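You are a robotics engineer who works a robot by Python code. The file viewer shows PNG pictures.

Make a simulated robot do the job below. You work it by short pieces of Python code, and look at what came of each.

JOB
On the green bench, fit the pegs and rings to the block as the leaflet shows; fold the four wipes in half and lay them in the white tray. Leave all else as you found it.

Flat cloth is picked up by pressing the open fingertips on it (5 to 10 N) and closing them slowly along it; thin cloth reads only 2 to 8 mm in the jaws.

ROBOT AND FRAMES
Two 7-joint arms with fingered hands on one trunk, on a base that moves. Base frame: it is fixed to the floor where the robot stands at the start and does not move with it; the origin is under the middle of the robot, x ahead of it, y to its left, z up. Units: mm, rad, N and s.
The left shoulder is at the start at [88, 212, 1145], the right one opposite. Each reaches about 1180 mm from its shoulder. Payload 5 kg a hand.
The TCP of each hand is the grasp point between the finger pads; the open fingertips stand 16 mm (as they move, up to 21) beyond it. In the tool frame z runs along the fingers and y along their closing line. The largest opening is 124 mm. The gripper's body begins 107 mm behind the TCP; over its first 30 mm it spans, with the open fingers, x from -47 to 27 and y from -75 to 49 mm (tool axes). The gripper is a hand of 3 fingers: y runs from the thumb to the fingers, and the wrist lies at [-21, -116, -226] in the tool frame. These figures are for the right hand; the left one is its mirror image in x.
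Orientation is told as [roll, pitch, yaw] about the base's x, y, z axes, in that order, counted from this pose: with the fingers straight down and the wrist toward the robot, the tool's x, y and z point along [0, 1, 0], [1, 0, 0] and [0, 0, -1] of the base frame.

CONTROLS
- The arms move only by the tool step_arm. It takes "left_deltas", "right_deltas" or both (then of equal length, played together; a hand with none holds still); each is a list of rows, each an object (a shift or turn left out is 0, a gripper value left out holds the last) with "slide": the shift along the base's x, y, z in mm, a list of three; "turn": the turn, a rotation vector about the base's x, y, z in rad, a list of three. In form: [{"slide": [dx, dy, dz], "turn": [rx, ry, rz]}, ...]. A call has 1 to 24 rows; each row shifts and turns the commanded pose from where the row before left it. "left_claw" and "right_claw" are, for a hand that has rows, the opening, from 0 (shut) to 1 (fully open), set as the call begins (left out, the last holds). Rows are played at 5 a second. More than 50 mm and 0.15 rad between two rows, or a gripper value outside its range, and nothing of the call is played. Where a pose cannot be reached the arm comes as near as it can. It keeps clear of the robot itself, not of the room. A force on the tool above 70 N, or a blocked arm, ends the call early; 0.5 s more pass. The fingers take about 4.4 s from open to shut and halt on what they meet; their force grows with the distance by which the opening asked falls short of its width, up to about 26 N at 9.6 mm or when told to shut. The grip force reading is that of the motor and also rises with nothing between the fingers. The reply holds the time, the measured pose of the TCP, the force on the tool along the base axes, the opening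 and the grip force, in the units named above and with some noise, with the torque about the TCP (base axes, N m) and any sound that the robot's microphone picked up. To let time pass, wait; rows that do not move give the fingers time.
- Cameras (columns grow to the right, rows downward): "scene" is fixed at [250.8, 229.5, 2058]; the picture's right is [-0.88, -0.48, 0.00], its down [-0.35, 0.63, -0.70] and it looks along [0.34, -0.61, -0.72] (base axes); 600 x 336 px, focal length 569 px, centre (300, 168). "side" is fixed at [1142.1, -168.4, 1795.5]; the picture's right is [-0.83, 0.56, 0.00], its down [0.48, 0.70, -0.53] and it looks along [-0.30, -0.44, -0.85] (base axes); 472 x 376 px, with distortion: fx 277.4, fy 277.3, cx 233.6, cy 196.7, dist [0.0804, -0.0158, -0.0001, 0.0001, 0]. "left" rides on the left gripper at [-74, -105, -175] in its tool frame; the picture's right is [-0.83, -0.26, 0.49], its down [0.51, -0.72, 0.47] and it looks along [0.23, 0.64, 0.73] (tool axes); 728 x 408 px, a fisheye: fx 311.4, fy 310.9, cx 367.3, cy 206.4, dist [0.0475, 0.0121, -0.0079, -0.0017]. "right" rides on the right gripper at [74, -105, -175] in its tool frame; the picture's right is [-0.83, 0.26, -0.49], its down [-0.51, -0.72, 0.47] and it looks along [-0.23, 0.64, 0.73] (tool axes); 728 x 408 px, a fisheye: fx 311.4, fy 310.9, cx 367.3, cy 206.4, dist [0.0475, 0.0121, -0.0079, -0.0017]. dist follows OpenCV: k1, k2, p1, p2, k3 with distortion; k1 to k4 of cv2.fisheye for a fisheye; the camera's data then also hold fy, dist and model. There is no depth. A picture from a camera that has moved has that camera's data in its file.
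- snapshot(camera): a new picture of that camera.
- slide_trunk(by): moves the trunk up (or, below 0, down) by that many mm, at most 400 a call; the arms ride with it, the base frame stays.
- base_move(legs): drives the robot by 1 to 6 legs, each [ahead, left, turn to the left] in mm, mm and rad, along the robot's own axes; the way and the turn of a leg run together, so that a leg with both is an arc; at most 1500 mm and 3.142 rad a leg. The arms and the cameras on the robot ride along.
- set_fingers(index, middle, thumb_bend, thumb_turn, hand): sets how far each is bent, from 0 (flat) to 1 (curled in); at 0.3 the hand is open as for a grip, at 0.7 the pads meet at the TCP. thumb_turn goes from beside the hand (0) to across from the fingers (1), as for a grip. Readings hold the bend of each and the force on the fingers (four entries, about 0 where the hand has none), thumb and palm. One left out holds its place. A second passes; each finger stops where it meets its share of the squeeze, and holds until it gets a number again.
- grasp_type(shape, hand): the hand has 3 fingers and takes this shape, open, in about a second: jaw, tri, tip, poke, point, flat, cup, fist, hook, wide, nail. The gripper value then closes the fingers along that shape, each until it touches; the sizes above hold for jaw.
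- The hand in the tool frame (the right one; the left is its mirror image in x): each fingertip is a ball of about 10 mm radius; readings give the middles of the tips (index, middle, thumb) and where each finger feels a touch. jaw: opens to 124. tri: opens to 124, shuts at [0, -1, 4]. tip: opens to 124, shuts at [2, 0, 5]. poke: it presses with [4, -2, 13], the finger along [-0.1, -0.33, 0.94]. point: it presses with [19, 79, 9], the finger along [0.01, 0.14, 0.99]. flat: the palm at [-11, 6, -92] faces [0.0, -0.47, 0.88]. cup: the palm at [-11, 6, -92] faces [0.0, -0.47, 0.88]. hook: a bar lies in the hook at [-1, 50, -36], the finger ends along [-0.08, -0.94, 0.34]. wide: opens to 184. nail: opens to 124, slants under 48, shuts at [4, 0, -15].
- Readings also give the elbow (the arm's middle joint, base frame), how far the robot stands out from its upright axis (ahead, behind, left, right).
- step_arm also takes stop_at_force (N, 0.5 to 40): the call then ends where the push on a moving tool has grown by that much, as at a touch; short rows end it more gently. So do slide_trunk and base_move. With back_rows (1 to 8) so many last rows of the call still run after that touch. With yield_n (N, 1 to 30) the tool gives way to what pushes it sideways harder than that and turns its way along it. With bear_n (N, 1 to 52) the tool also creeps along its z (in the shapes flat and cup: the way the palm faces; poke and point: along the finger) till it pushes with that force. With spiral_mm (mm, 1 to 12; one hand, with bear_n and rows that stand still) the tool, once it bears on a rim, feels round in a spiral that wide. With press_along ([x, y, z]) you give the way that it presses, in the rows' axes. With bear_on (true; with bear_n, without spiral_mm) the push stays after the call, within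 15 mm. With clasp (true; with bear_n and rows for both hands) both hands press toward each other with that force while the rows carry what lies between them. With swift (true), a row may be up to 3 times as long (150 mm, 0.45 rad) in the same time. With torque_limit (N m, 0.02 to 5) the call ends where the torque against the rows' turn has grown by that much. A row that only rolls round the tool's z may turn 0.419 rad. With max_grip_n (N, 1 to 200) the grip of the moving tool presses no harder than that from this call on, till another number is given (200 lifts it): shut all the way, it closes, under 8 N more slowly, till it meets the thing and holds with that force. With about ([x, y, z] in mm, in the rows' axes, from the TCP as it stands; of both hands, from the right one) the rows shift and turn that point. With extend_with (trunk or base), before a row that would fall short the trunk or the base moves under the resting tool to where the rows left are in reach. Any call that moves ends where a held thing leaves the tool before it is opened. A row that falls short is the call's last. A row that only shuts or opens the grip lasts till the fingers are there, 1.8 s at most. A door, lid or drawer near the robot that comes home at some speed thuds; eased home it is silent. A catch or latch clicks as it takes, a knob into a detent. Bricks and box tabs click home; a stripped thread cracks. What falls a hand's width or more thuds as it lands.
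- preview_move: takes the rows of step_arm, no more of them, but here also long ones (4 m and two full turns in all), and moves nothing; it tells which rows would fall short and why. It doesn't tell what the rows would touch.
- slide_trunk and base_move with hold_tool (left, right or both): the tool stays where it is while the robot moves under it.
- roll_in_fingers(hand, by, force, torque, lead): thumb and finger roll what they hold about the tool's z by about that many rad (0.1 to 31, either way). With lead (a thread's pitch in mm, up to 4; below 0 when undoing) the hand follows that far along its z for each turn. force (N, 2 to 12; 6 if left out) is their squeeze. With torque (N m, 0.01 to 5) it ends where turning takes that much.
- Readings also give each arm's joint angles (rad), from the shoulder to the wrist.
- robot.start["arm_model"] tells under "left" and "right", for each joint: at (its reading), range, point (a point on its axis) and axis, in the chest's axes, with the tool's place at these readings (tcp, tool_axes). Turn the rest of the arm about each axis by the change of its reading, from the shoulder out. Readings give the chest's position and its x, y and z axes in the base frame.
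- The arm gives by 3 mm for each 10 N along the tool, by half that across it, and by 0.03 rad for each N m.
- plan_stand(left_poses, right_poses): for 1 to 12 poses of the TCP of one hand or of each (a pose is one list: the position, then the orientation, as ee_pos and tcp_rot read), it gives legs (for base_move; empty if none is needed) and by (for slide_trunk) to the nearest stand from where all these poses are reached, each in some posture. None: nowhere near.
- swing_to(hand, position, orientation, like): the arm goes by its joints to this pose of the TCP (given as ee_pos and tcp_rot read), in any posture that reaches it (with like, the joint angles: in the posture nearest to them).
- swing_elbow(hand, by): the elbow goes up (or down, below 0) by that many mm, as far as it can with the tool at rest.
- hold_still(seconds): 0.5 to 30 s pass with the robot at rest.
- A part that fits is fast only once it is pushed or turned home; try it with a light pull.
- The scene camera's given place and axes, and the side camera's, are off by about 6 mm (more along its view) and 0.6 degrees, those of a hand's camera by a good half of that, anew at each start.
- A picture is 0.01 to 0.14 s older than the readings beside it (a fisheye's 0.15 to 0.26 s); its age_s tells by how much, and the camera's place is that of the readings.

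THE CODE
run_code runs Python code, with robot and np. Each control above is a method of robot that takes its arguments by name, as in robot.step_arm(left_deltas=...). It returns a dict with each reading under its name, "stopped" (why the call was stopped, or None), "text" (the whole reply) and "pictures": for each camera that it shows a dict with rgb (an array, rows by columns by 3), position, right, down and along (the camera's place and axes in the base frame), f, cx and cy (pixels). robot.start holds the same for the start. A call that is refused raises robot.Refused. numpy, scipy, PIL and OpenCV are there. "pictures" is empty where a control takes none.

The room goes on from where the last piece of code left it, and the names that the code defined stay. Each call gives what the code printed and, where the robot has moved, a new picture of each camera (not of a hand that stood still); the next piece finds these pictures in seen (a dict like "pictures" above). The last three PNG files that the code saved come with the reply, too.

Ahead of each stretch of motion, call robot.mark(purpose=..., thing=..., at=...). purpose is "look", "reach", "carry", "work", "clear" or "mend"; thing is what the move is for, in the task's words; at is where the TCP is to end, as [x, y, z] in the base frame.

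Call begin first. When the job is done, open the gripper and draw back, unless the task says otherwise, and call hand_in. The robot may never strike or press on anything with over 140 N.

Request:
begin()

```text
The code runs in /workdir/runs/start0.
clock: 0.0
left_ee_pos: [839.2, -126.6, 1045.1]
left_tcp_rot: [-0.002, 0.0, -0.005]
left_contact_force: [0.0, 0.0, 0.0]
left_ft_torque: [0.0, 0.0, 0.0]
left_width: 123.6
left_grip_force: 0.0
left_shape: jaw
left_bend: [0.3, 0.3, 0.3, 0.97]
left_finger forces: [0.0, 0.0, 0.0, 0.0, 0.1, 0.0]
left_fingertips: [[-9.2, 71.3, 3.9], [15.9, 72.2, 5.5], [-0.1, -72.4, 2.3]]
left_joint angles: [2.107, 0.225, -1.241, 1.506, 0.894, -1.642, 1.136]
left_elbow: [562.1, 286.0, 1135.9]
right_ee_pos: [253.6, -704.6, 960.2]
right_tcp_rot: [0.002, 0.0, 0.002]
right_contact_force: [0.0, 0.0, 0.0]
right_ft_torque: [0.0, 0.0, 0.0]
right_width: 123.6
right_grip_force: 0.1
right_shape: jaw
right_bend: [0.3, 0.3, 0.3, 0.97]
right_finger forces: [0.0, 0.0, 0.0, 0.1, 0.0, 0.1]
right_fingertips: [[8.5, 71.5, 3.7], [-15.5, 71.8, 4.9], [-0.2, -71.1, 2.3]]
right_joint angles: [-0.182, 0.703, 1.553, 2.107, 1.51, -1.71, -0.335]
right_elbow: [-146.9, -548.1, 897.0]
trunk travel left (down, up): [-337.0, 227.0]
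robot x, y, heading: [0.9, 3.5, -0.001]
stands out: [940.0, 290.0, 370.0, 780.0]
chest position: [71.3, -0.1, 1155.8]
chest axes: [[0.8367, 0.0, -0.5477], [0.0, 1.0, 0.0], [0.5477, 0.0, 0.8367]]
at 0 s; pictures: scene, right, left, side
```

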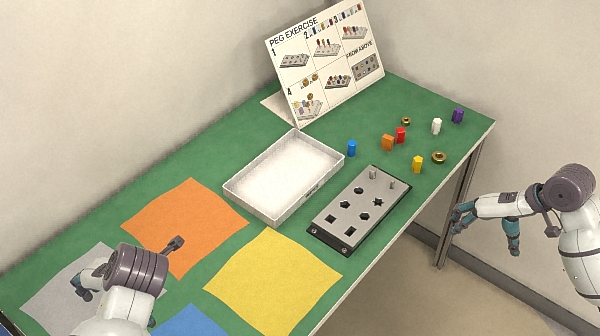

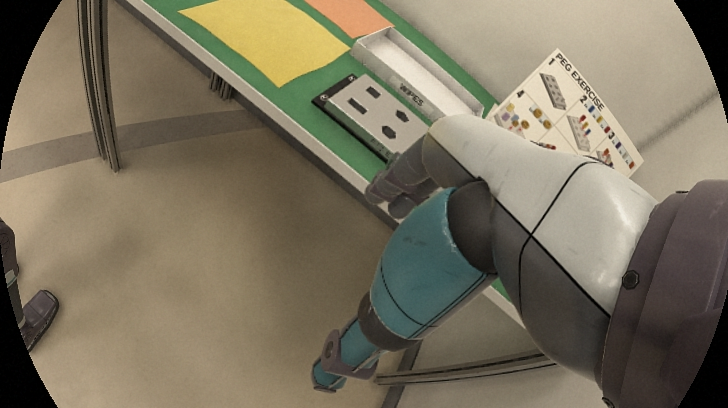

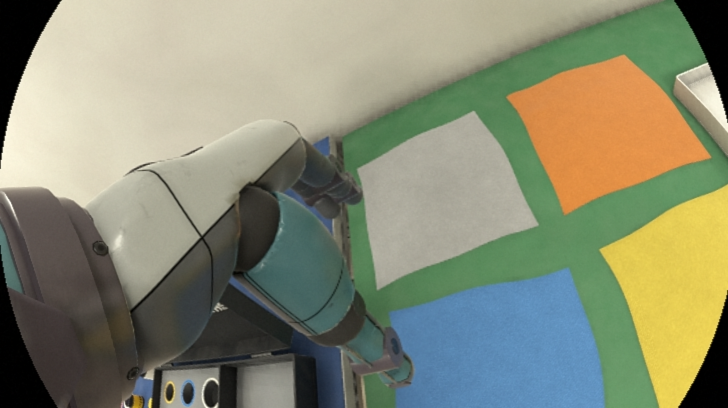

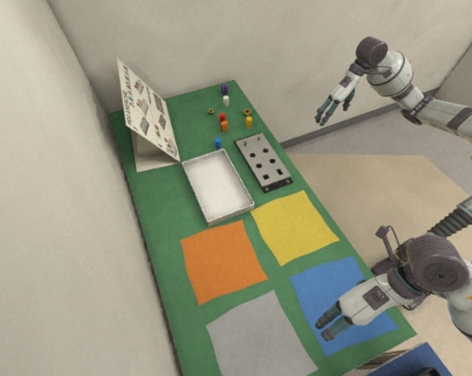

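```python
import numpy as np, cv2, os, json
from PIL import Image
print(os.getcwd())
S=robot.start
print(S.keys())
for k,p in S['pictures'].items():
    print(k,{a:(b if a!='rgb' else b.shape) for a,b in p.items()})
print(json.dumps(S['arm_model'],default=str))
def crop(p,x0,y0,x1,y1,s,name):
    im=p['rgb'] if isinstance(p,dict) else p
    c=im[y0:y1,x0:x1]
    c=cv2.resize(c,None,fx=s,fy=s,interpolation=cv2.INTER_CUBIC)
    Image.fromarray(c.astype(np.uint8)).save(name)
P0=S['pictures']
crop(P0['scene'],255,0,395,135,8,'a.png')
crop(P0['scene'],295,90,500,265,6,'b.png')
crop(P0['side'],100,50,340,230,5,'c.png')
```

```text
/workdir/runs/start0
dict_keys(['stopped', 'text', 'clock', 'left_ee_pos', 'left_tcp_rot', 'left_contact_force', 'left_ft_torque', 'left_width', 'left_grip_force', 'left_shape', 'left_bend', 'left_finger forces', 'left_fingertips', 'left_joint angles', 'left_elbow', 'right_ee_pos', 'right_tcp_rot', 'right_contact_force', 'right_ft_torque', 'right_width', 'right_grip_force', 'right_shape', 'right_bend', 'right_finger forces', 'right_fingertips', 'right_joint angles', 'right_elbow', 'trunk travel left (down, up)', 'robot x, y, heading', 'stands out', 'chest position', 'chest axes', 'pictures', 'arm_model'])
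scene {'position': array([ 250.8,  229.5, 2058. ]), 'right': array([-0.8757, -0.4829,  0.    ]), 'down': array([-0.3462,  0.6277, -0.6972]), 'along': array([ 0.3367, -0.6105, -0.7169]), 'f': 568.8, 'cx': 300.0, 'cy': 168.0, 'age_s': 0.085, 'rgb': (336, 600, 3)}
right {'position': array([ 148.7, -631. , 1134.7]), 'right': array([ 0.2612, -0.8312,  0.4908]), 'down': array([-0.7215, -0.5059, -0.4729]), 'along': array([ 0.6413, -0.2306, -0.7318]), 'f': 311.4, 'cx': 367.3, 'cy': 206.4, 'fy': 310.9, 'dist': array([ 0.0475,  0.0121, -0.0079, -0.0017]), 'model': 'fisheye', 'age_s': 0.156, 'rgb': (408, 728, 3)}
left {'position': array([ 733.6, -200.9, 1220.3]), 'right': array([-0.266 , -0.8292, -0.4915]), 'down': array([-0.7179,  0.5107, -0.4731]), 'along': array([ 0.6434,  0.227 , -0.7312]), 'f': 311.4, 'cx': 367.3, 'cy': 206.4, 'fy': 310.9, 'dist': array([ 0.0475,  0.0121, -0.0079, -0.0017]), 'model': 'fisheye', 'age_s': 0.2, 'rgb': (408, 728, 3)}
side {'position': array([1142.1, -168.4, 1795.5]), 'right': array([-0.8274,  0.5617,  0.    ]), 'down': array([ 0.4756,  0.7006, -0.5319]), 'along': array([-0.2988, -0.4401, -0.8468]), 'f': 277.4, 'cx': 233.6, 'cy': 196.7, 'fy': 277.3, 'dist': array([ 0.0804, -0.0158, -0.0001,  0.0001,  0.    ]), 'model': 'radial', 'age_s': 0.092, 'rgb': (376, 472, 3)}
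{"left": {"at": [2.10626, 0.2255, -1.24093, 1.50657, 0.89274, -1.64253, 1.13656], "range": [[-1.15192, 2.96706], [-0.40143, 2.56563], [-2.56563, 2.56563], [0.03491, 2.51327], [-2.86234, 2.86234], [-2.00713, 2.00713], [-3.00197, 3.00197]], "point": [[20.0, 127.9, 0.0], [20.0, 211.7, 0.0], [140.3, 243.8, 71.4], [421.6, 285.6, 251.8], [461.6, 167.7, 327.7], [482.7, -104.3, 453.1], [534.5, -104.5, 434.5]], "axis": [[0.0, -1.0, 0.0], [-0.5102, 0.0, 0.86], [-0.8382, -0.2237, -0.4973], [0.5451, -0.3157, -0.7767], [-0.0704, 0.9059, -0.4176], [-0.3088, -0.4179, -0.8544], [-0.941, 0.0037, 0.3383]], "slides": [false, false, false, false, false, false, false], "tcp": [703.0, -126.4, 327.9], "tool_axes": [[0.0046, 1.0, 0.0017], [0.8365, -0.0047, 0.548], [0.548, -0.0011, -0.8365]]}, "right": {"at": [-0.18221, 0.70284, 1.55282, 2.10591, 1.51023, -1.71042, -0.3351], "range": [[-1.15192, 2.96706], [-0.40143, 2.56563], [-2.56563, 2.56563], [0.03491, 2.51327], [-2.86234, 2.86234], [-2.00713, 2.00713], [-3.00197, 3.00197]], "point": [[20.0, -128.0, 0.0], [20.0, -211.7, 0.0], [0.1, -304.5, -107.7], [-41.3, -548.4, -336.3], [-16.8, -628.5, -216.9], [39.2, -726.5, 61.3], [91.0, -726.4, 42.7]], "axis": [[0.0, -1.0, 0.0], [-0.9834, 0.0, 0.1812], [-0.1383, -0.6464, -0.7503], [-0.9812, -0.0137, 0.1926], [0.1865, -0.3266, 0.9266], [-0.1095, -0.9442, -0.3107], [0.9409, 0.0024, -0.3387]], "slides": [false, false, false, false, false, false, false], "tcp": [259.6, -704.6, -63.9], "tool_axes": [[-0.002, 1.0, 0.0014], [0.8368, 0.0009, 0.5476], [0.5476, 0.0023, -0.8368]]}}
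at 0 s; pictures: a.png, b.png, c.png
```

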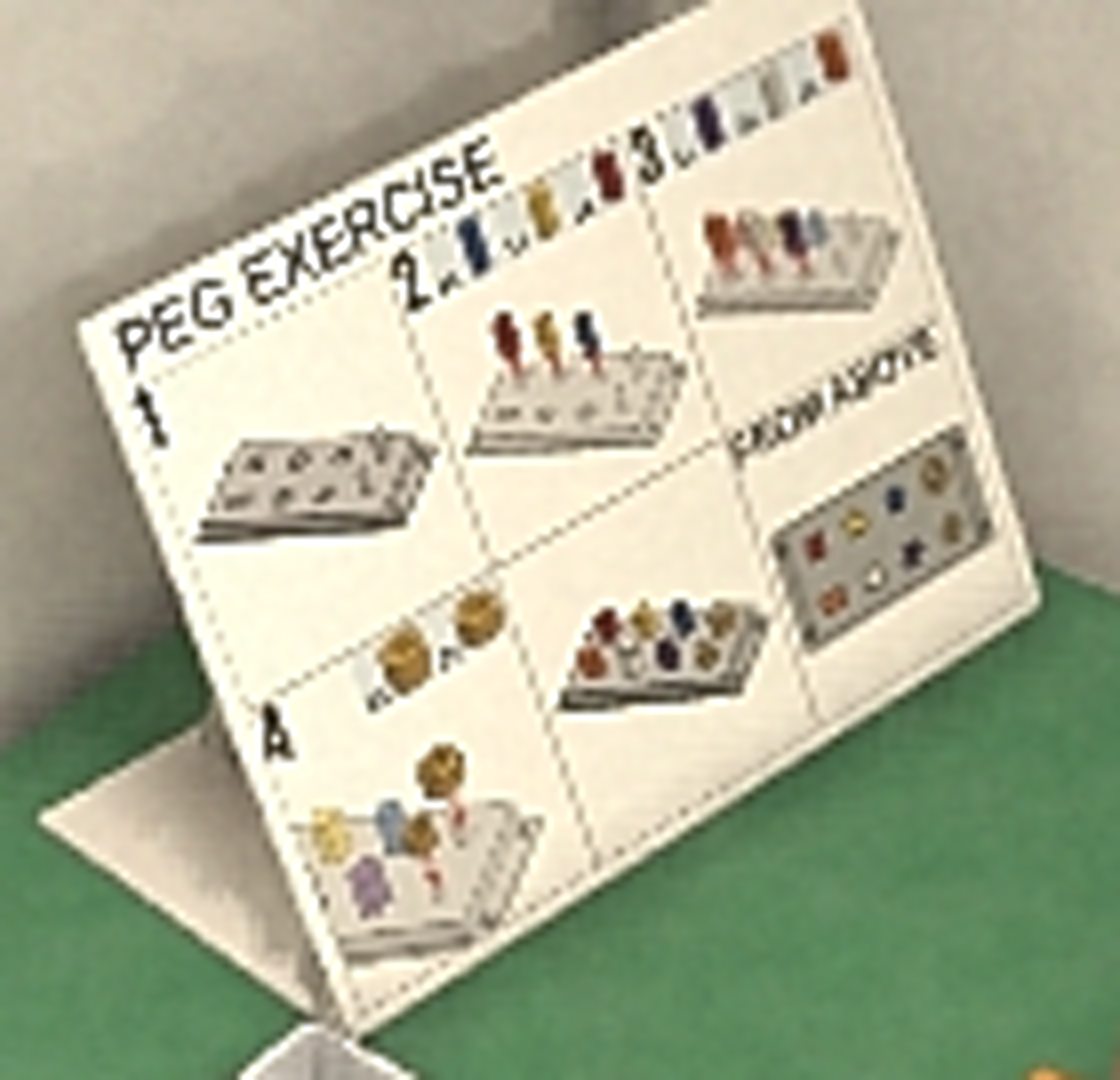

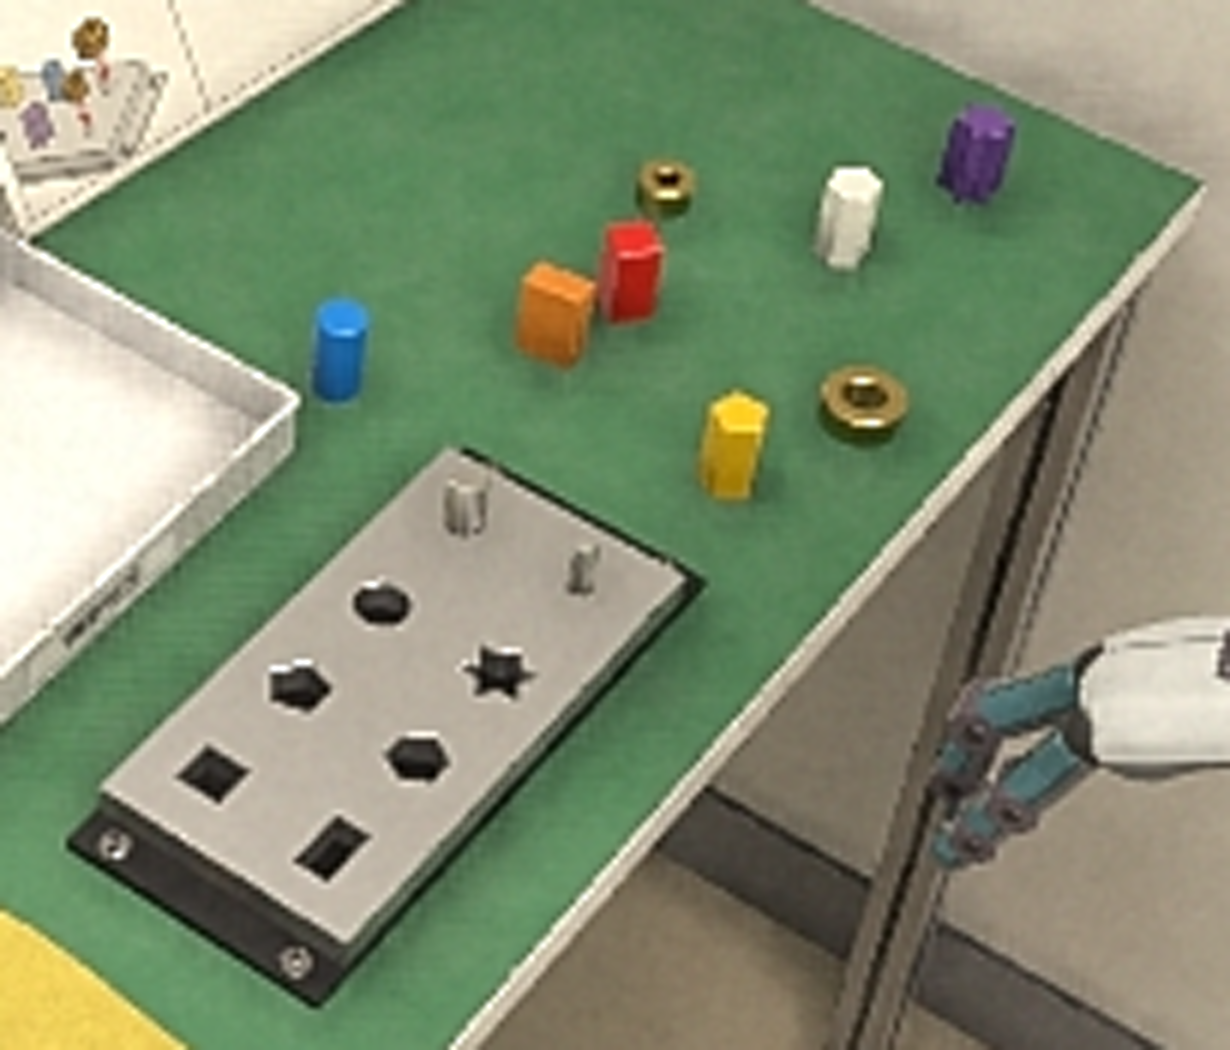

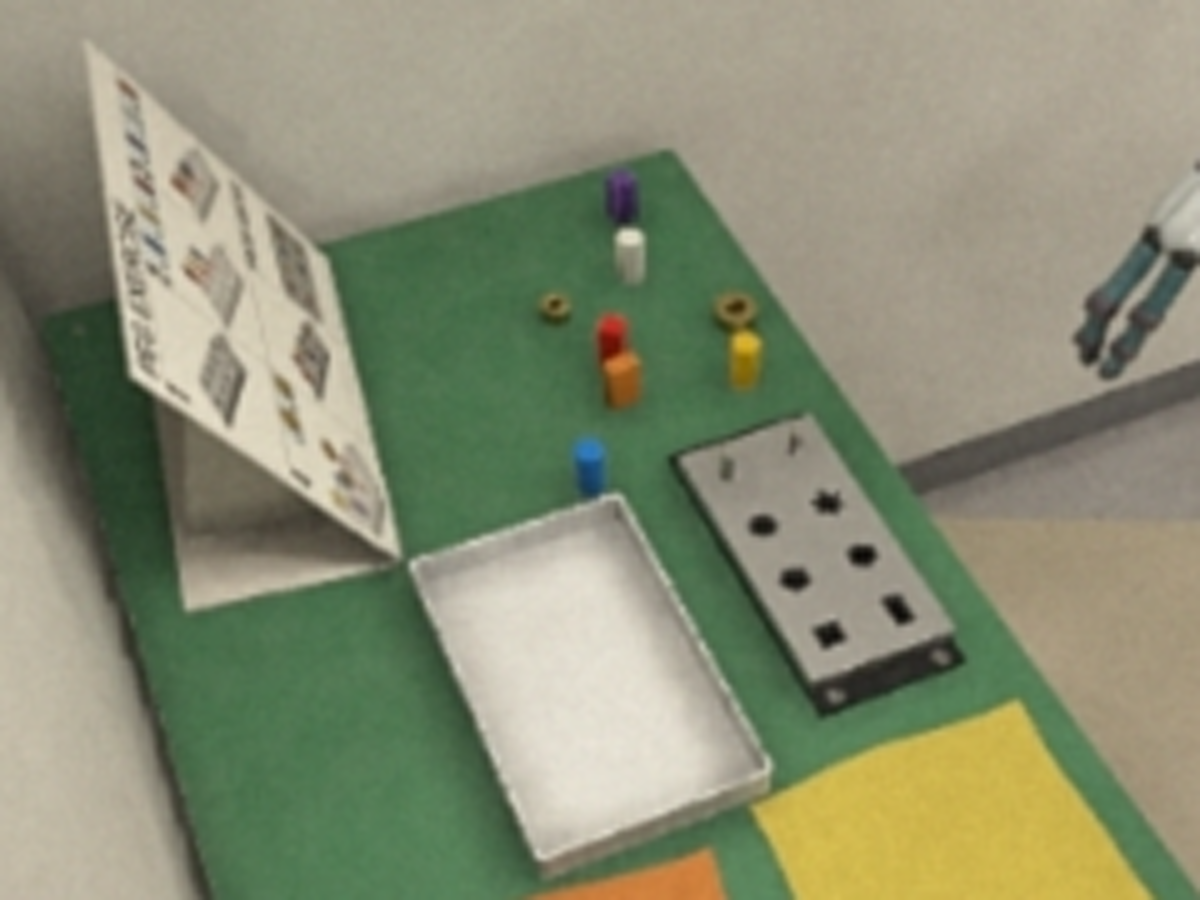

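```python
from scipy.spatial.transform import Rotation as Rot
from scipy.optimize import least_squares
np.set_printoptions(precision=3,suppress=True,linewidth=160)
def camR(p):
    R=np.array([p['right'],p['down'],p['along']],float)
    u,_,vt=np.linalg.svd(R); return u@vt
def proj(p,X):
    X=np.atleast_2d(np.array(X,float)); c=(X-np.array(p['position']))@camR(p).T
    fx=p['f']; fy=p.get('fy',fx); m=p.get('model')
    if m=='fisheye':
        r=np.hypot(c[:,0],c[:,1]); th=np.arctan2(r,c[:,2]); k=p['dist']
        td=th*(1+k[0]*th**2+k[1]*th**4+k[2]*th**6+k[3]*th**8)
        x=c[:,0]/np.maximum(r,1e-9)*td; y=c[:,1]/np.maximum(r,1e-9)*td
    else:
        x=c[:,0]/c[:,2]; y=c[:,1]/c[:,2]
        if m=='radial':
            k1,k2,p1,p2,k3=p['dist']; r2=x*x+y*y; d=1+k1*r2+k2*r2**2+k3*r2**3
            x,y=x*d+2*p1*x*y+p2*(r2+2*x*x), y*d+p1*(r2+2*y*y)+2*p2*x*y
    return np.c_[p['cx']+fx*x,p['cy']+fy*y]
def ray(p,uv):
    uv=np.atleast_2d(np.array(uv,float)); fx=p['f']; fy=p.get('fy',fx); m=p.get('model')
    x=(uv[:,0]-p['cx'])/fx; y=(uv[:,1]-p['cy'])/fy
    if m=='fisheye':
        td=np.hypot(x,y); th=td.copy(); k=p['dist']
        for _ in range(20):
            f=th*(1+k[0]*th**2+k[1]*th**4+k[2]*th**6+k[3]*th**8)-td
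            th-=f/(1+3*k[0]*th**2+5*k[1]*th**4+7*k[2]*th**6+9*k[3]*th**8)
        s=np.sin(th)/np.maximum(td,1e-9); c=np.c_[x*s,y*s,np.cos(th)]
    else:
        if m=='radial':
            k1,k2,p1,p2,k3=p['dist']; x0,y0=x.copy(),y.copy()
            for _ in range(30):
                r2=x*x+y*y; d=1+k1*r2+k2*r2**2+k3*r2**3
                x,y=(x0-2*p1*x*y-p2*(r2+2*x*x))/d,(y0-p1*(r2+2*y*y)-2*p2*x*y)/d
        c=np.c_[x,y,np.ones_like(x)]; c/=np.linalg.norm(c,axis=1)[:,None]
    return c@camR(p)
def onz(p,uv,z):
    d=ray(p,uv); o=np.array(p['position']); t=(z-o[2])/d[:,2]; return o+d*t[:,None]
def tri(*obs):
    A=np.zeros((3,3)); b=np.zeros(3); L=[]
    for p,uv in obs:
        d=ray(p,uv)[0]; o=np.array(p['position']); M=np.eye(3)-np.outer(d,d); A+=M; b+=M@o; L.append((M,o))
    X=np.linalg.solve(A,b); return X,[round(float(np.linalg.norm(M@(X-o))),1) for M,o in L]
def snap(cam,n=1):
    acc=0
    for i in range(n):
        r=robot.snapshot(camera=cam); p=r['pictures'][cam]; acc=acc+p['rgb'].astype(float)
    p=dict(p); p['rgb']=acc/n; return p
def crop(p,x0,y0,x1,y1,s,name,gain=1.0,marks=None,grid=0):
    im=p['rgb'] if isinstance(p,dict) else p
    c=np.array(im[y0:y1,x0:x1],np.float32)
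    c=cv2.resize(c,None,fx=s,fy=s,interpolation=cv2.INTER_CUBIC)
    c=np.ascontiguousarray(np.clip(c*gain,0,255).astype(np.uint8))
    if grid:
        for x in range(-(-x0//grid)*grid,x1,grid):
            X=int((x-x0+.5)*s); cv2.line(c,(X,0),(X,8),(255,0,255),1); cv2.putText(c,str(x),(X-12,20),0,.4,(255,0,255),1)
        for y in range(-(-y0//grid)*grid,y1,grid):
            Y=int((y-y0+.5)*s); cv2.line(c,(0,Y),(8,Y),(255,0,255),1); cv2.putText(c,str(y),(10,Y+4),0,.4,(255,0,255),1)
    if marks is not None:
        for u,v in marks:
            cv2.circle(c,(int(round((u-x0+.5)*s-.5)),int(round((v-y0+.5)*s-.5))),2,(255,0,255),-1)
    if name: Image.fromarray(c).save(name)
    return c
SC=snap('scene',8); SD=snap('side',8); R0=snap('right',6); L0=snap('left',6)
crop(SC,0,0,600,336,3,'a.png',grid=20)
crop(SD,80,40,440,376,4,'b.png',grid=20)
crop(R0,280,20,660,240,4,'c.png',grid=20)
```

```text
at 0 s; pictures: a.png, b.png, c.png
```

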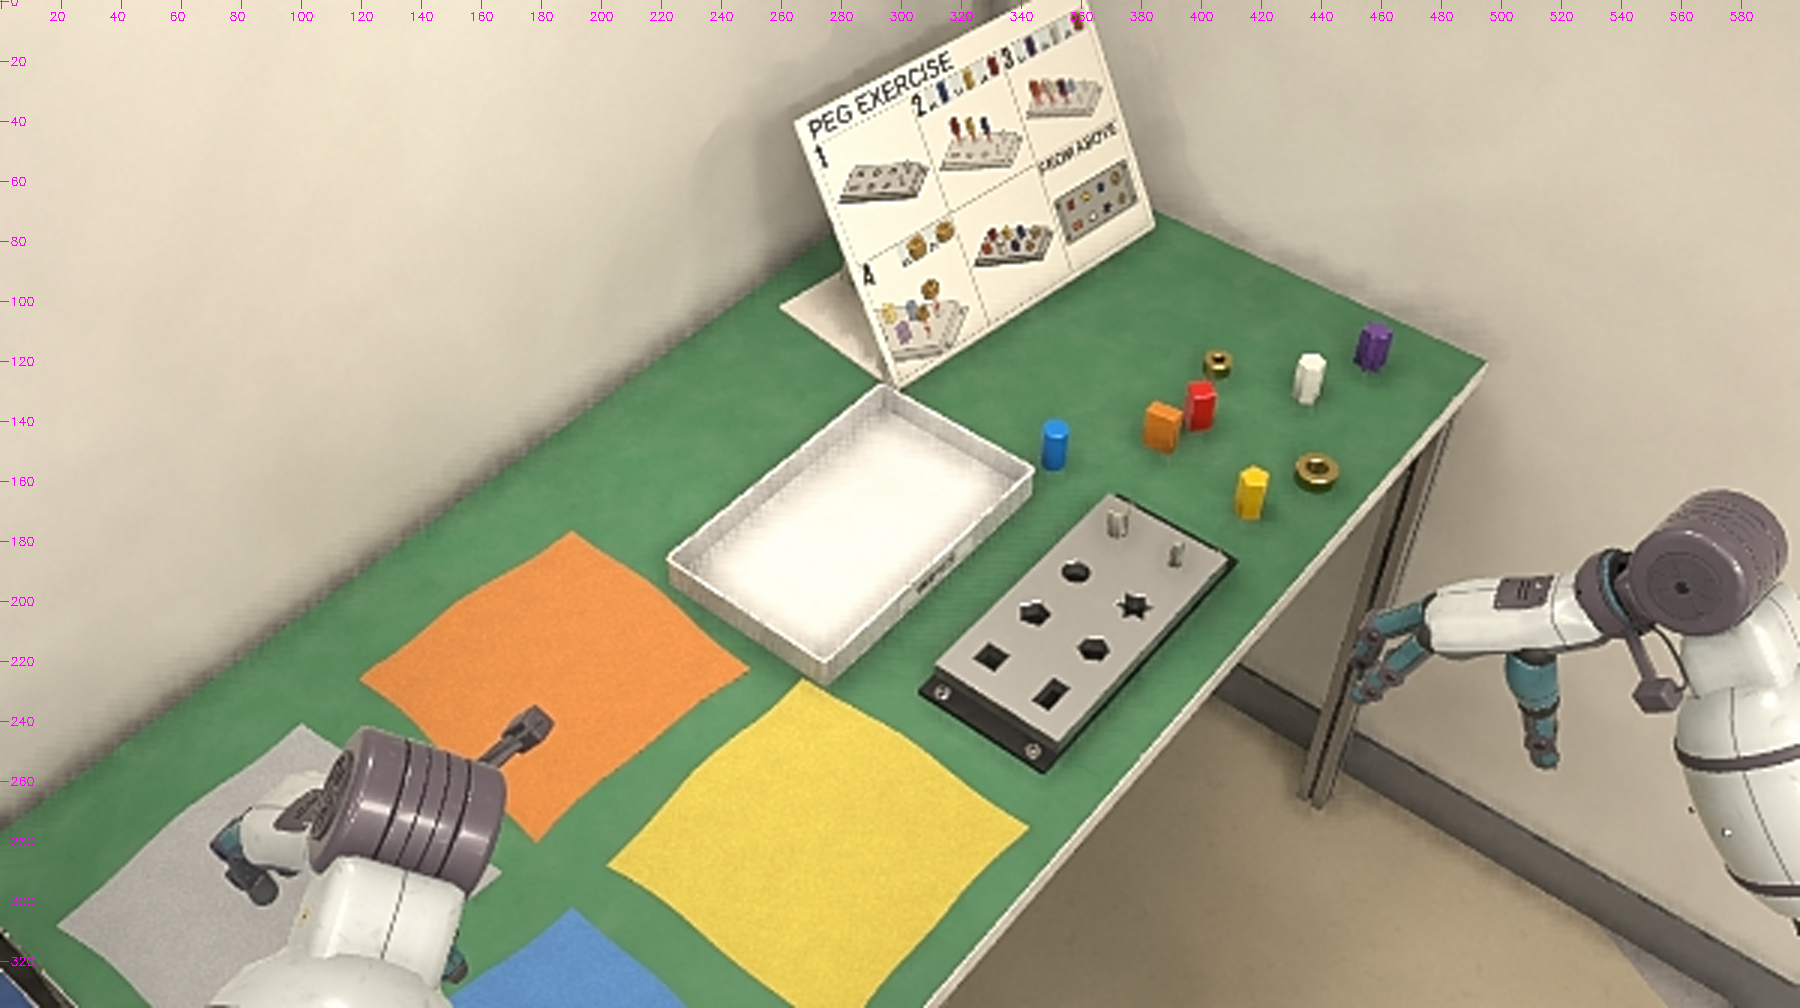

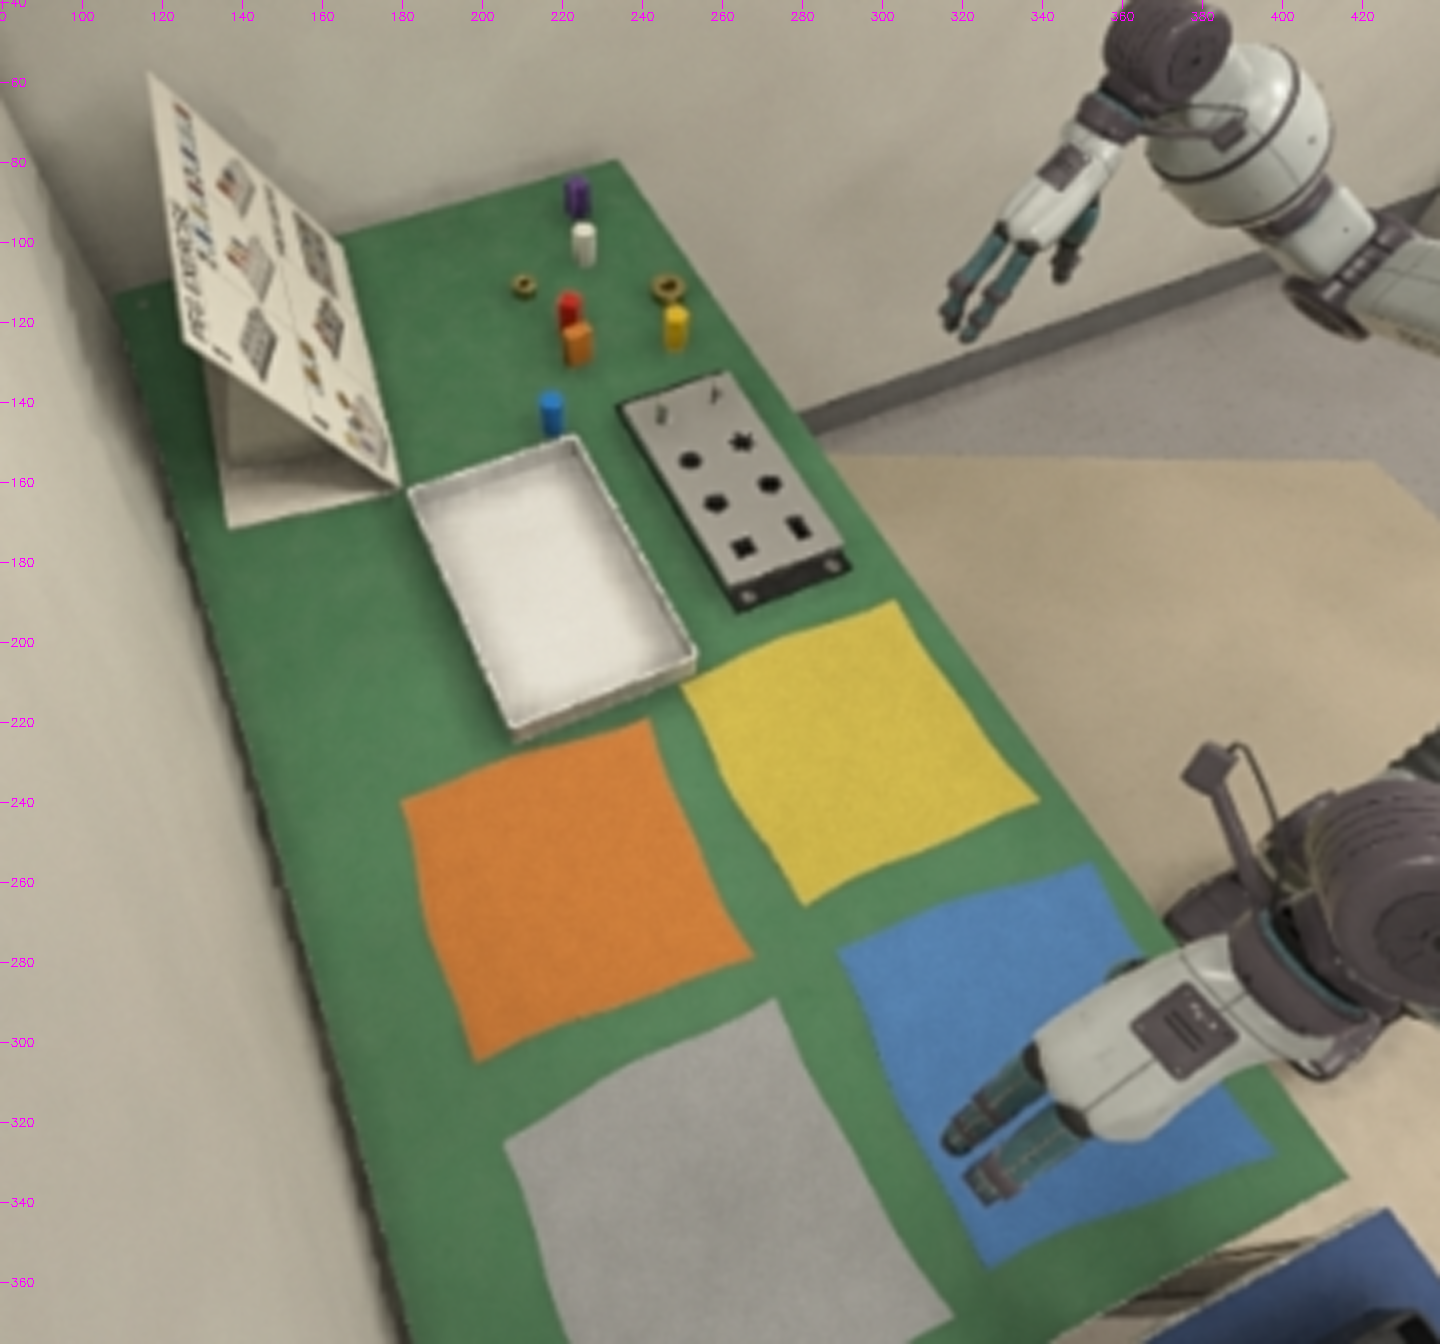

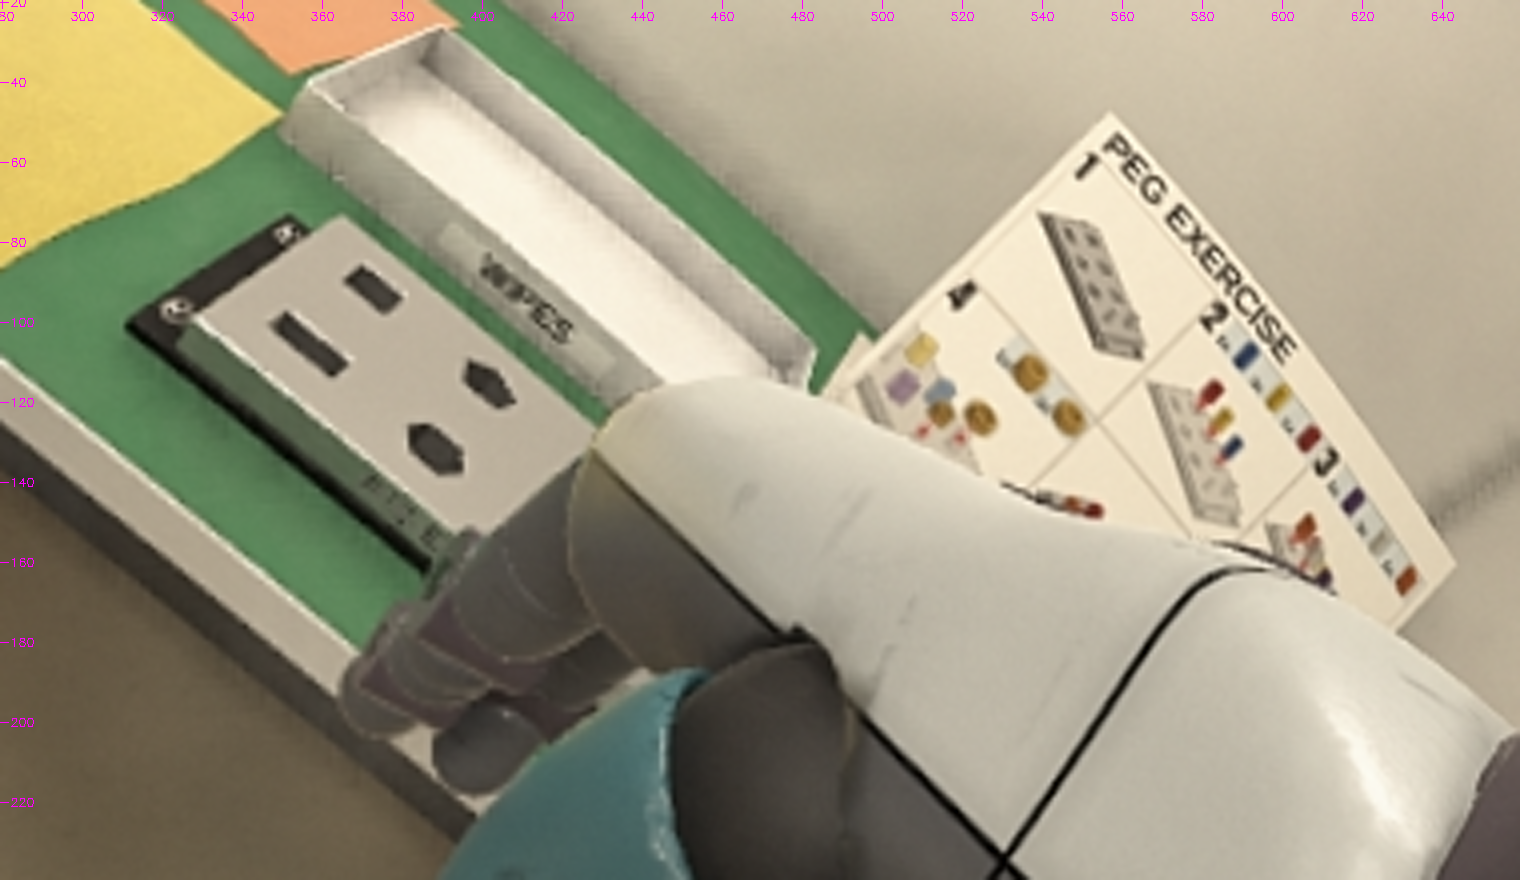

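```python
sc=lambda x,y:(x/3-.5,y/3-.5)
sd=lambda x,y:(80+x/4-.5,40+y/4-.5)
rr=lambda x,y:(280+x/4-.5,20+y/4-.5)
pts={
'bench_fr':[(SC,sc(1486,362)),(SD,sd(618,158))],
'y1':[(SC,sc(803,679)),(SD,sd(681,685)),(R0,rr(284,115)),],
'y2':[(SC,sc(1030,828)),(SD,sd(895,600))],
'y3':[(SC,sc(607,865)),(SD,sd(805,907)),(L0,(599,249))],
'o1':[(SC,sc(571,531)),(SD,sd(401,801)),(L0,(625,54))],
'o2':[(SC,sc(750,669)),(SD,sd(649,718)),(L0,(711,157))],
'o3':[(SC,sc(537,842)),(SD,sd(755,957)),(L0,(565,215))],
'o4':[(SC,sc(359,679)),(SD,sd(476,1063)),(L0,(506,96))],
'g1':[(SC,sc(302,724)),(SD,sd(503,1141)),(L0,(474,111))],
'g2':[(SC,sc(501,873)),(SD,sd(776,997)),(L0,(539,225))],
'b1':[(SC,sc(572,908)),(SD,sd(838,950)),(L0,(569,267))],
'sq':[(SC,sc(991,657)),(SD,sd(743,547)),(R0,rr(374,290))],
'rect':[(SC,sc(1051,694)),(SD,sd(798,527)),(R0,rr(309,344))],
'pent':[(SC,sc(1034,613)),(SD,sd(715,503)),(R0,rr(489,384))],
'hex':[(SC,sc(1094,649)),(SD,sd(769,484)),(R0,rr(436,449))],
'round':[(SC,sc(1076,571)),(SD,sd(690,460))],
'star':[(SC,sc(1134,606)),(SD,sd(741,441))],
'blk1':[(SC,sc(935,667)),(SD,sd(729,586)),(R0,rr(344,214))],
'blk2':[(SC,sc(1057,742)),(SD,sd(843,546)),(R0,rr(190,314))],
'tray1':[(SC,sc(668,559)),(SD,sd(513,728)),(R0,rr(444,27))],
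'tray2':[(SC,sc(825,662)),(SD,sd(696,654)),(R0,rr(309,80))],
'tray3':[(SC,sc(1033,470)),(SD,sd(574,436))],
'tray4':[(SC,sc(884,384)),(SD,sd(408,489)),(R0,rr(815,352))],
'leafTL':[(SC,sc(794,122)),(SD,sd(184,342)),(R0,rr(1110,112))],
'leafBL':[(SC,sc(900,389)),(SD,sd(402,488))],
'leafBR':[(SC,sc(1155,226)),(SD,sd(343,245))],
'blue':[(SC,sc(1056,428)),(SD,sd(552,399))],
'orange':[(SC,sc(1163,411)),(SD,sd(578,331))],
'red':[(SC,sc(1201,388)),(SD,sd(570,299))],
'yellow':[(SC,sc(1254,476)),(SD,sd(677,314))],
'white':[(SC,sc(1311,362)),(SD,sd(584,230))],
'purple':[(SC,sc(1376,331)),(SD,sd(577,183))],
'ringS':[(SC,sc(1218,359)),(SD,sd(524,284))],
'ringL':[(SC,sc(1317,467)),(SD,sd(668,286))],
}
for k,v in pts.items(): print(k,*tri(*v))
```

```text
bench_fr [  372.835 -1300.072   837.383] [4.5, 4.5]
y1 [ 790.115 -575.379  829.693] [8.9, 5.6, 9.0]
y2 [ 546.346 -533.098  835.641] [1.5, 1.5]
y3 [ 829.14  -331.369  839.745] [7.7, 3.8, 7.3]
o1 [1075.609 -622.023  837.013] [14.2, 1.2, 13.3]
o2 [ 835.41  -559.636  837.927] [8.1, 3.9, 9.4]
o3 [ 892.319 -322.565  837.593] [9.7, 3.2, 8.6]
o4 [1135.277 -384.751  835.443] [14.4, 4.2, 10.8]
g1 [1147.086 -322.991  832.747] [14.6, 5.5, 10.0]
g2 [ 899.308 -285.8    838.125] [11.0, 4.3, 8.4]
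b1 [ 830.313 -286.716  839.513] [8.9, 4.1, 7.0]
sq [ 646.021 -664.128  851.548] [7.7, 4.7, 9.0]
rect [ 580.929 -652.212  851.324] [7.3, 4.3, 9.1]
pent [ 634.875 -729.367  851.154] [8.1, 4.0, 8.6]
hex [ 569.297 -717.75   850.267] [7.5, 3.5, 8.4]
round [ 625.344 -787.279  866.877] [1.3, 1.3]
star [ 561.326 -778.457  863.205] [0.1, 0.1]
blk1 [ 687.235 -632.759  850.883] [5.4, 4.7, 6.7]
blk2 [ 555.174 -607.274  849.967] [7.0, 3.5, 9.4]
tray1 [ 960.763 -614.63   862.994] [9.4, 5.6, 7.6]
tray2 [ 769.451 -579.611  863.869] [7.2, 5.7, 8.7]
tray3 [ 715.594 -880.11   876.549] [1.4, 1.4]
tray4 [ 903.742 -928.83   859.068] [11.5, 6.1, 8.7]
leafTL [ 1046.539 -1001.453  1091.136] [11.8, 8.1, 5.9]
leafBL [ 899.935 -941.328  853.756] [2.9, 2.9]
leafBR [  773.813 -1326.089   857.712] [4.9, 4.9]
blue [ 714.195 -926.161  894.581] [2.6, 2.6]
orange [  631.3   -1001.414   892.456] [3.5, 3.5]
red [  610.48  -1050.615   893.277] [4.0, 4.0]
yellow [ 518.944 -962.013  889.236] [3.0, 3.0]
white [  526.913 -1148.154   888.587] [4.3, 4.3]
purple [  483.648 -1230.507   886.847] [4.8, 4.8]
ringS [  622.408 -1139.058   858.953] [4.9, 4.9]
ringL [  475.885 -1038.404   855.334] [3.7, 3.7]
at 0 s; pictures: none, as the robot has not moved
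```

```python
def adj(p,d):
    q=dict(p); R=camR(p); R2=Rot.from_rotvec(d[3:6]).as_matrix()@R   # rotation in camera frame
    q['right'],q['down'],q['along']=R2; q['position']=np.array(p['position'])+R.T@np.array(d[:3]); return q
cams=[SC,SD,R0,L0]; ci=lambda p:[i for i,c in enumerate(cams) if c is p][0]
groups={'bench':['bench_fr','y1','y2','y3','o1','o2','o3','o4','g1','g2','b1'],'blk':['sq','rect','pent','hex','round','star','blk1','blk2'],'tray':['tray1','tray2','tray3','tray4'],'peg':['blue','orange','red','yellow','white','purple']}
names=list(pts); X0=np.array([tri(*pts[k])[0] for k in names])
gz={k:i for i,(g,l) in enumerate(groups.items()) for k in l}
def res(x):
    d=x[:24].reshape(4,6); z=x[24:28]; X=x[28:].reshape(-1,3); r=[]
    cs=[adj(c,dd) for c,dd in zip(cams,d)]
    for k,Xk in zip(names,X):
        for p,uv in pts[k]:
            r+=list((proj(cs[ci(p)],Xk)[0]-uv)/(0.9 if p is L0 else 0.4))
        if k in gz: r.append((Xk[2]-z[gz[k]])/1.0)
    for i in range(4):
        s=1 if i<2 else .6
        r+=list(d[i,:3]/(np.array([4,4,7])*s))+list(d[i,3:]/(0.008*s))
    return np.array(r)
o=least_squares(res,np.r_[np.zeros(24),835,860,865,890,X0.ravel()],loss='soft_l1',x_scale='jac')
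print(o.x[:24].reshape(4,6),o.x[24:28],np.sqrt(np.mean(o.fun**2)))
W=dict(zip(names,o.x[28:].reshape(-1,3)))
for k in names: print(k,W[k])
dSC,dSD,dR,dL=o.x[:24].reshape(4,6)
SCa,SDa,R0a,L0a=[adj(c,d) for c,d in zip(cams,o.x[:24].reshape(4,6))]
ZB=o.x[24]
print('bench near-left',onz(SDa,sd(1350,1178),ZB),'far right',onz(SDa,sd(113,292),ZB),'far-left',onz(L0a,(343,137),ZB))
print('skirting bottom',onz(SDa,[sd(815,434),sd(1280,275)],0),onz(SCa,[sc(1215,695),sc(1690,990)],0))
print('legs',onz(SCa,[sc(1312,803)],0),onz(R0a,[(112,170),(220,98)],0))
print('blue bench',onz(SDa,[sd(1387,1208),sd(1140,1344)],ZB))
```

```text
[[-0.583  3.064 18.633  0.006 -0.011 -0.004]
 [-0.081 -0.457 -4.546 -0.    -0.005 -0.009]
 [ 2.213  0.811  2.972  0.003 -0.006  0.002]
 [-2.261  0.955 -2.119  0.002  0.001  0.001]] [825.766 849.358 858.111 876.141] 0.49709064880706877
bench_fr [  353.437 -1302.417   825.778]
y1 [ 780.056 -578.59   825.529]
y2 [ 533.62  -533.495  825.619]
y3 [ 823.734 -334.848  825.869]
o1 [1070.608 -628.037  825.862]
o2 [ 828.465 -565.363  825.719]
o3 [ 887.481 -325.573  825.751]
o4 [1131.019 -388.462  825.897]
g1 [1142.155 -325.93   825.572]
g2 [ 895.007 -288.234  825.931]
b1 [ 825.265 -289.238  825.895]
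sq [ 635.208 -664.898  849.197]
rect [ 570.698 -652.472  849.405]
pent [ 623.488 -729.35   849.48 ]
hex [ 558.39  -717.166  849.431]
round [ 610.436 -794.252  849.654]
star [ 546.379 -781.65   849.407]
blk1 [ 676.747 -634.877  849.308]
blk2 [ 544.861 -607.529  848.97 ]
tray1 [ 949.762 -619.385  857.969]
tray2 [ 759.177 -582.357  859.127]
tray3 [ 700.266 -889.29   858.101]
tray4 [ 889.351 -929.197  857.432]
leafTL [ 1031.419 -1002.812  1086.81 ]
leafBL [ 886.549 -959.049  828.069]
leafBR [  755.706 -1343.375   835.842]
blue [ 698.507 -936.19   876.175]
orange [  614.56  -1009.662   876.198]
red [  593.348 -1059.709   876.334]
yellow [ 502.383 -966.159  876.209]
white [  508.807 -1152.705   876.01 ]
purple [  464.927 -1233.185   875.919]
ringS [  604.397 -1148.539   842.424]
ringL [  458.588 -1041.924   843.044]
bench near-left [[616.987  57.478 825.766]] far right [[ 1027.993 -1436.458   825.766]] far-left [[1292.13   -77.563  825.766]]
skirting bottom [[ -130.703 -1259.218     0.   ]
 [-1304.441 -1016.315     0.   ]] [[  577.346 -1389.918     0.   ]
 [ -143.932 -1231.784     0.   ]]
legs [[  386.097 -1274.55      0.   ]] [[ 617.879   30.072    0.   ]
 [1250.136  -81.563    0.   ]]
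blue bench [[611.998  84.353 825.766]
 [831.847  41.105 825.766]]
at 0 s; pictures: none, as the robot has not moved
```

```python
TH=np.radians(-11.0); U=np.array([np.cos(TH),np.sin(TH),0]); V=np.array([-np.sin(TH),np.cos(TH),0]); Z=np.array([0,0,1.])
def uv(X): X=np.array(X,float); return np.stack([X@U,X@V,X[...,2]],-1)
def xy(u,v,z): return u*U+v*V+z*Z
for k in names: print(k,uv(W[k]).round(1))
SC=snap('scene',24); SCa=adj(SC,dSC)
def warp_plane(p,o,ex,ey,w,h,s):
    gx,gy=np.meshgrid((np.arange(int(w*s))+.5)/s,(np.arange(int(h*s))+.5)/s)
    X=o+gx[...,None]*ex+gy[...,None]*ey
    q=proj(p,X.reshape(-1,3)).reshape(gx.shape+(2,)).astype(np.float32)
    return np.clip(cv2.remap(np.array(p['rgb'],np.float32),q[...,0],q[...,1],cv2.INTER_CUBIC),0,255).astype(np.uint8)
ex=W['leafBR']-W['leafBL']; ex[2]=0; ex/=np.linalg.norm(ex); ey=W['leafBL']-W['leafTL']; ey-=ex*(ey@ex); h=np.linalg.norm(ey); ey/=h
Image.fromarray(warp_plane(SCa,W['leafTL']-10*ex-10*ey,ex,ey,440,h+20,3.5)).save('a.png')
Image.fromarray(warp_plane(SCa,xy(800,-480,849.4),-V,-U,300,160,5)).save('b.png')
crop(SC,340,100,470,180,12,'c.png')
```

```text
bench_fr [  595.5 -1211.    825.8]
y1 [ 876.1 -419.1  825.5]
y2 [ 625.6 -421.9  825.6]
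y3 [ 872.5 -171.5  825.9]
o1 [1170.8 -412.2  825.9]
o2 [ 921.1 -396.9  825.7]
o3 [ 933.3 -150.3  825.8]
o4 [1184.4 -165.5  825.9]
g1 [1183.4 -102.   825.6]
g2 [ 933.6 -112.2  825.9]
b1 [ 865.3 -126.5  825.9]
sq [ 750.4 -531.5  849.2]
rect [ 684.7 -531.6  849.4]
pent [ 751.2 -597.   849.5]
hex [ 685.  -597.4  849.4]
round [ 750.8 -663.2  849.7]
star [ 685.5 -663.   849.4]
blk1 [ 785.5 -494.1  849.3]
blk2 [ 650.8 -492.4  849. ]
tray1 [1050.5 -426.8  858. ]
tray2 [ 856.3 -426.8  859.1]
tray3 [ 857.1 -739.3  858.1]
tray4 [1050.3 -742.4  857.4]
leafTL [1203.8 -787.6 1086.8]
leafBL [1053.3 -772.3  828.1]
leafBR [  998.1 -1174.5   835.8]
blue [ 864.3 -785.7  876.2]
orange [ 795.9 -873.8  876.2]
red [ 784.6 -927.   876.3]
yellow [ 677.5 -852.5  876.2]
white [  719.4 -1034.4   876. ]
purple [  691.7 -1121.8   875.9]
ringS [  812.4 -1012.1   842.4]
ringL [ 649.  -935.3  843. ]
at 0 s; pictures: a.png, b.png, c.png
```

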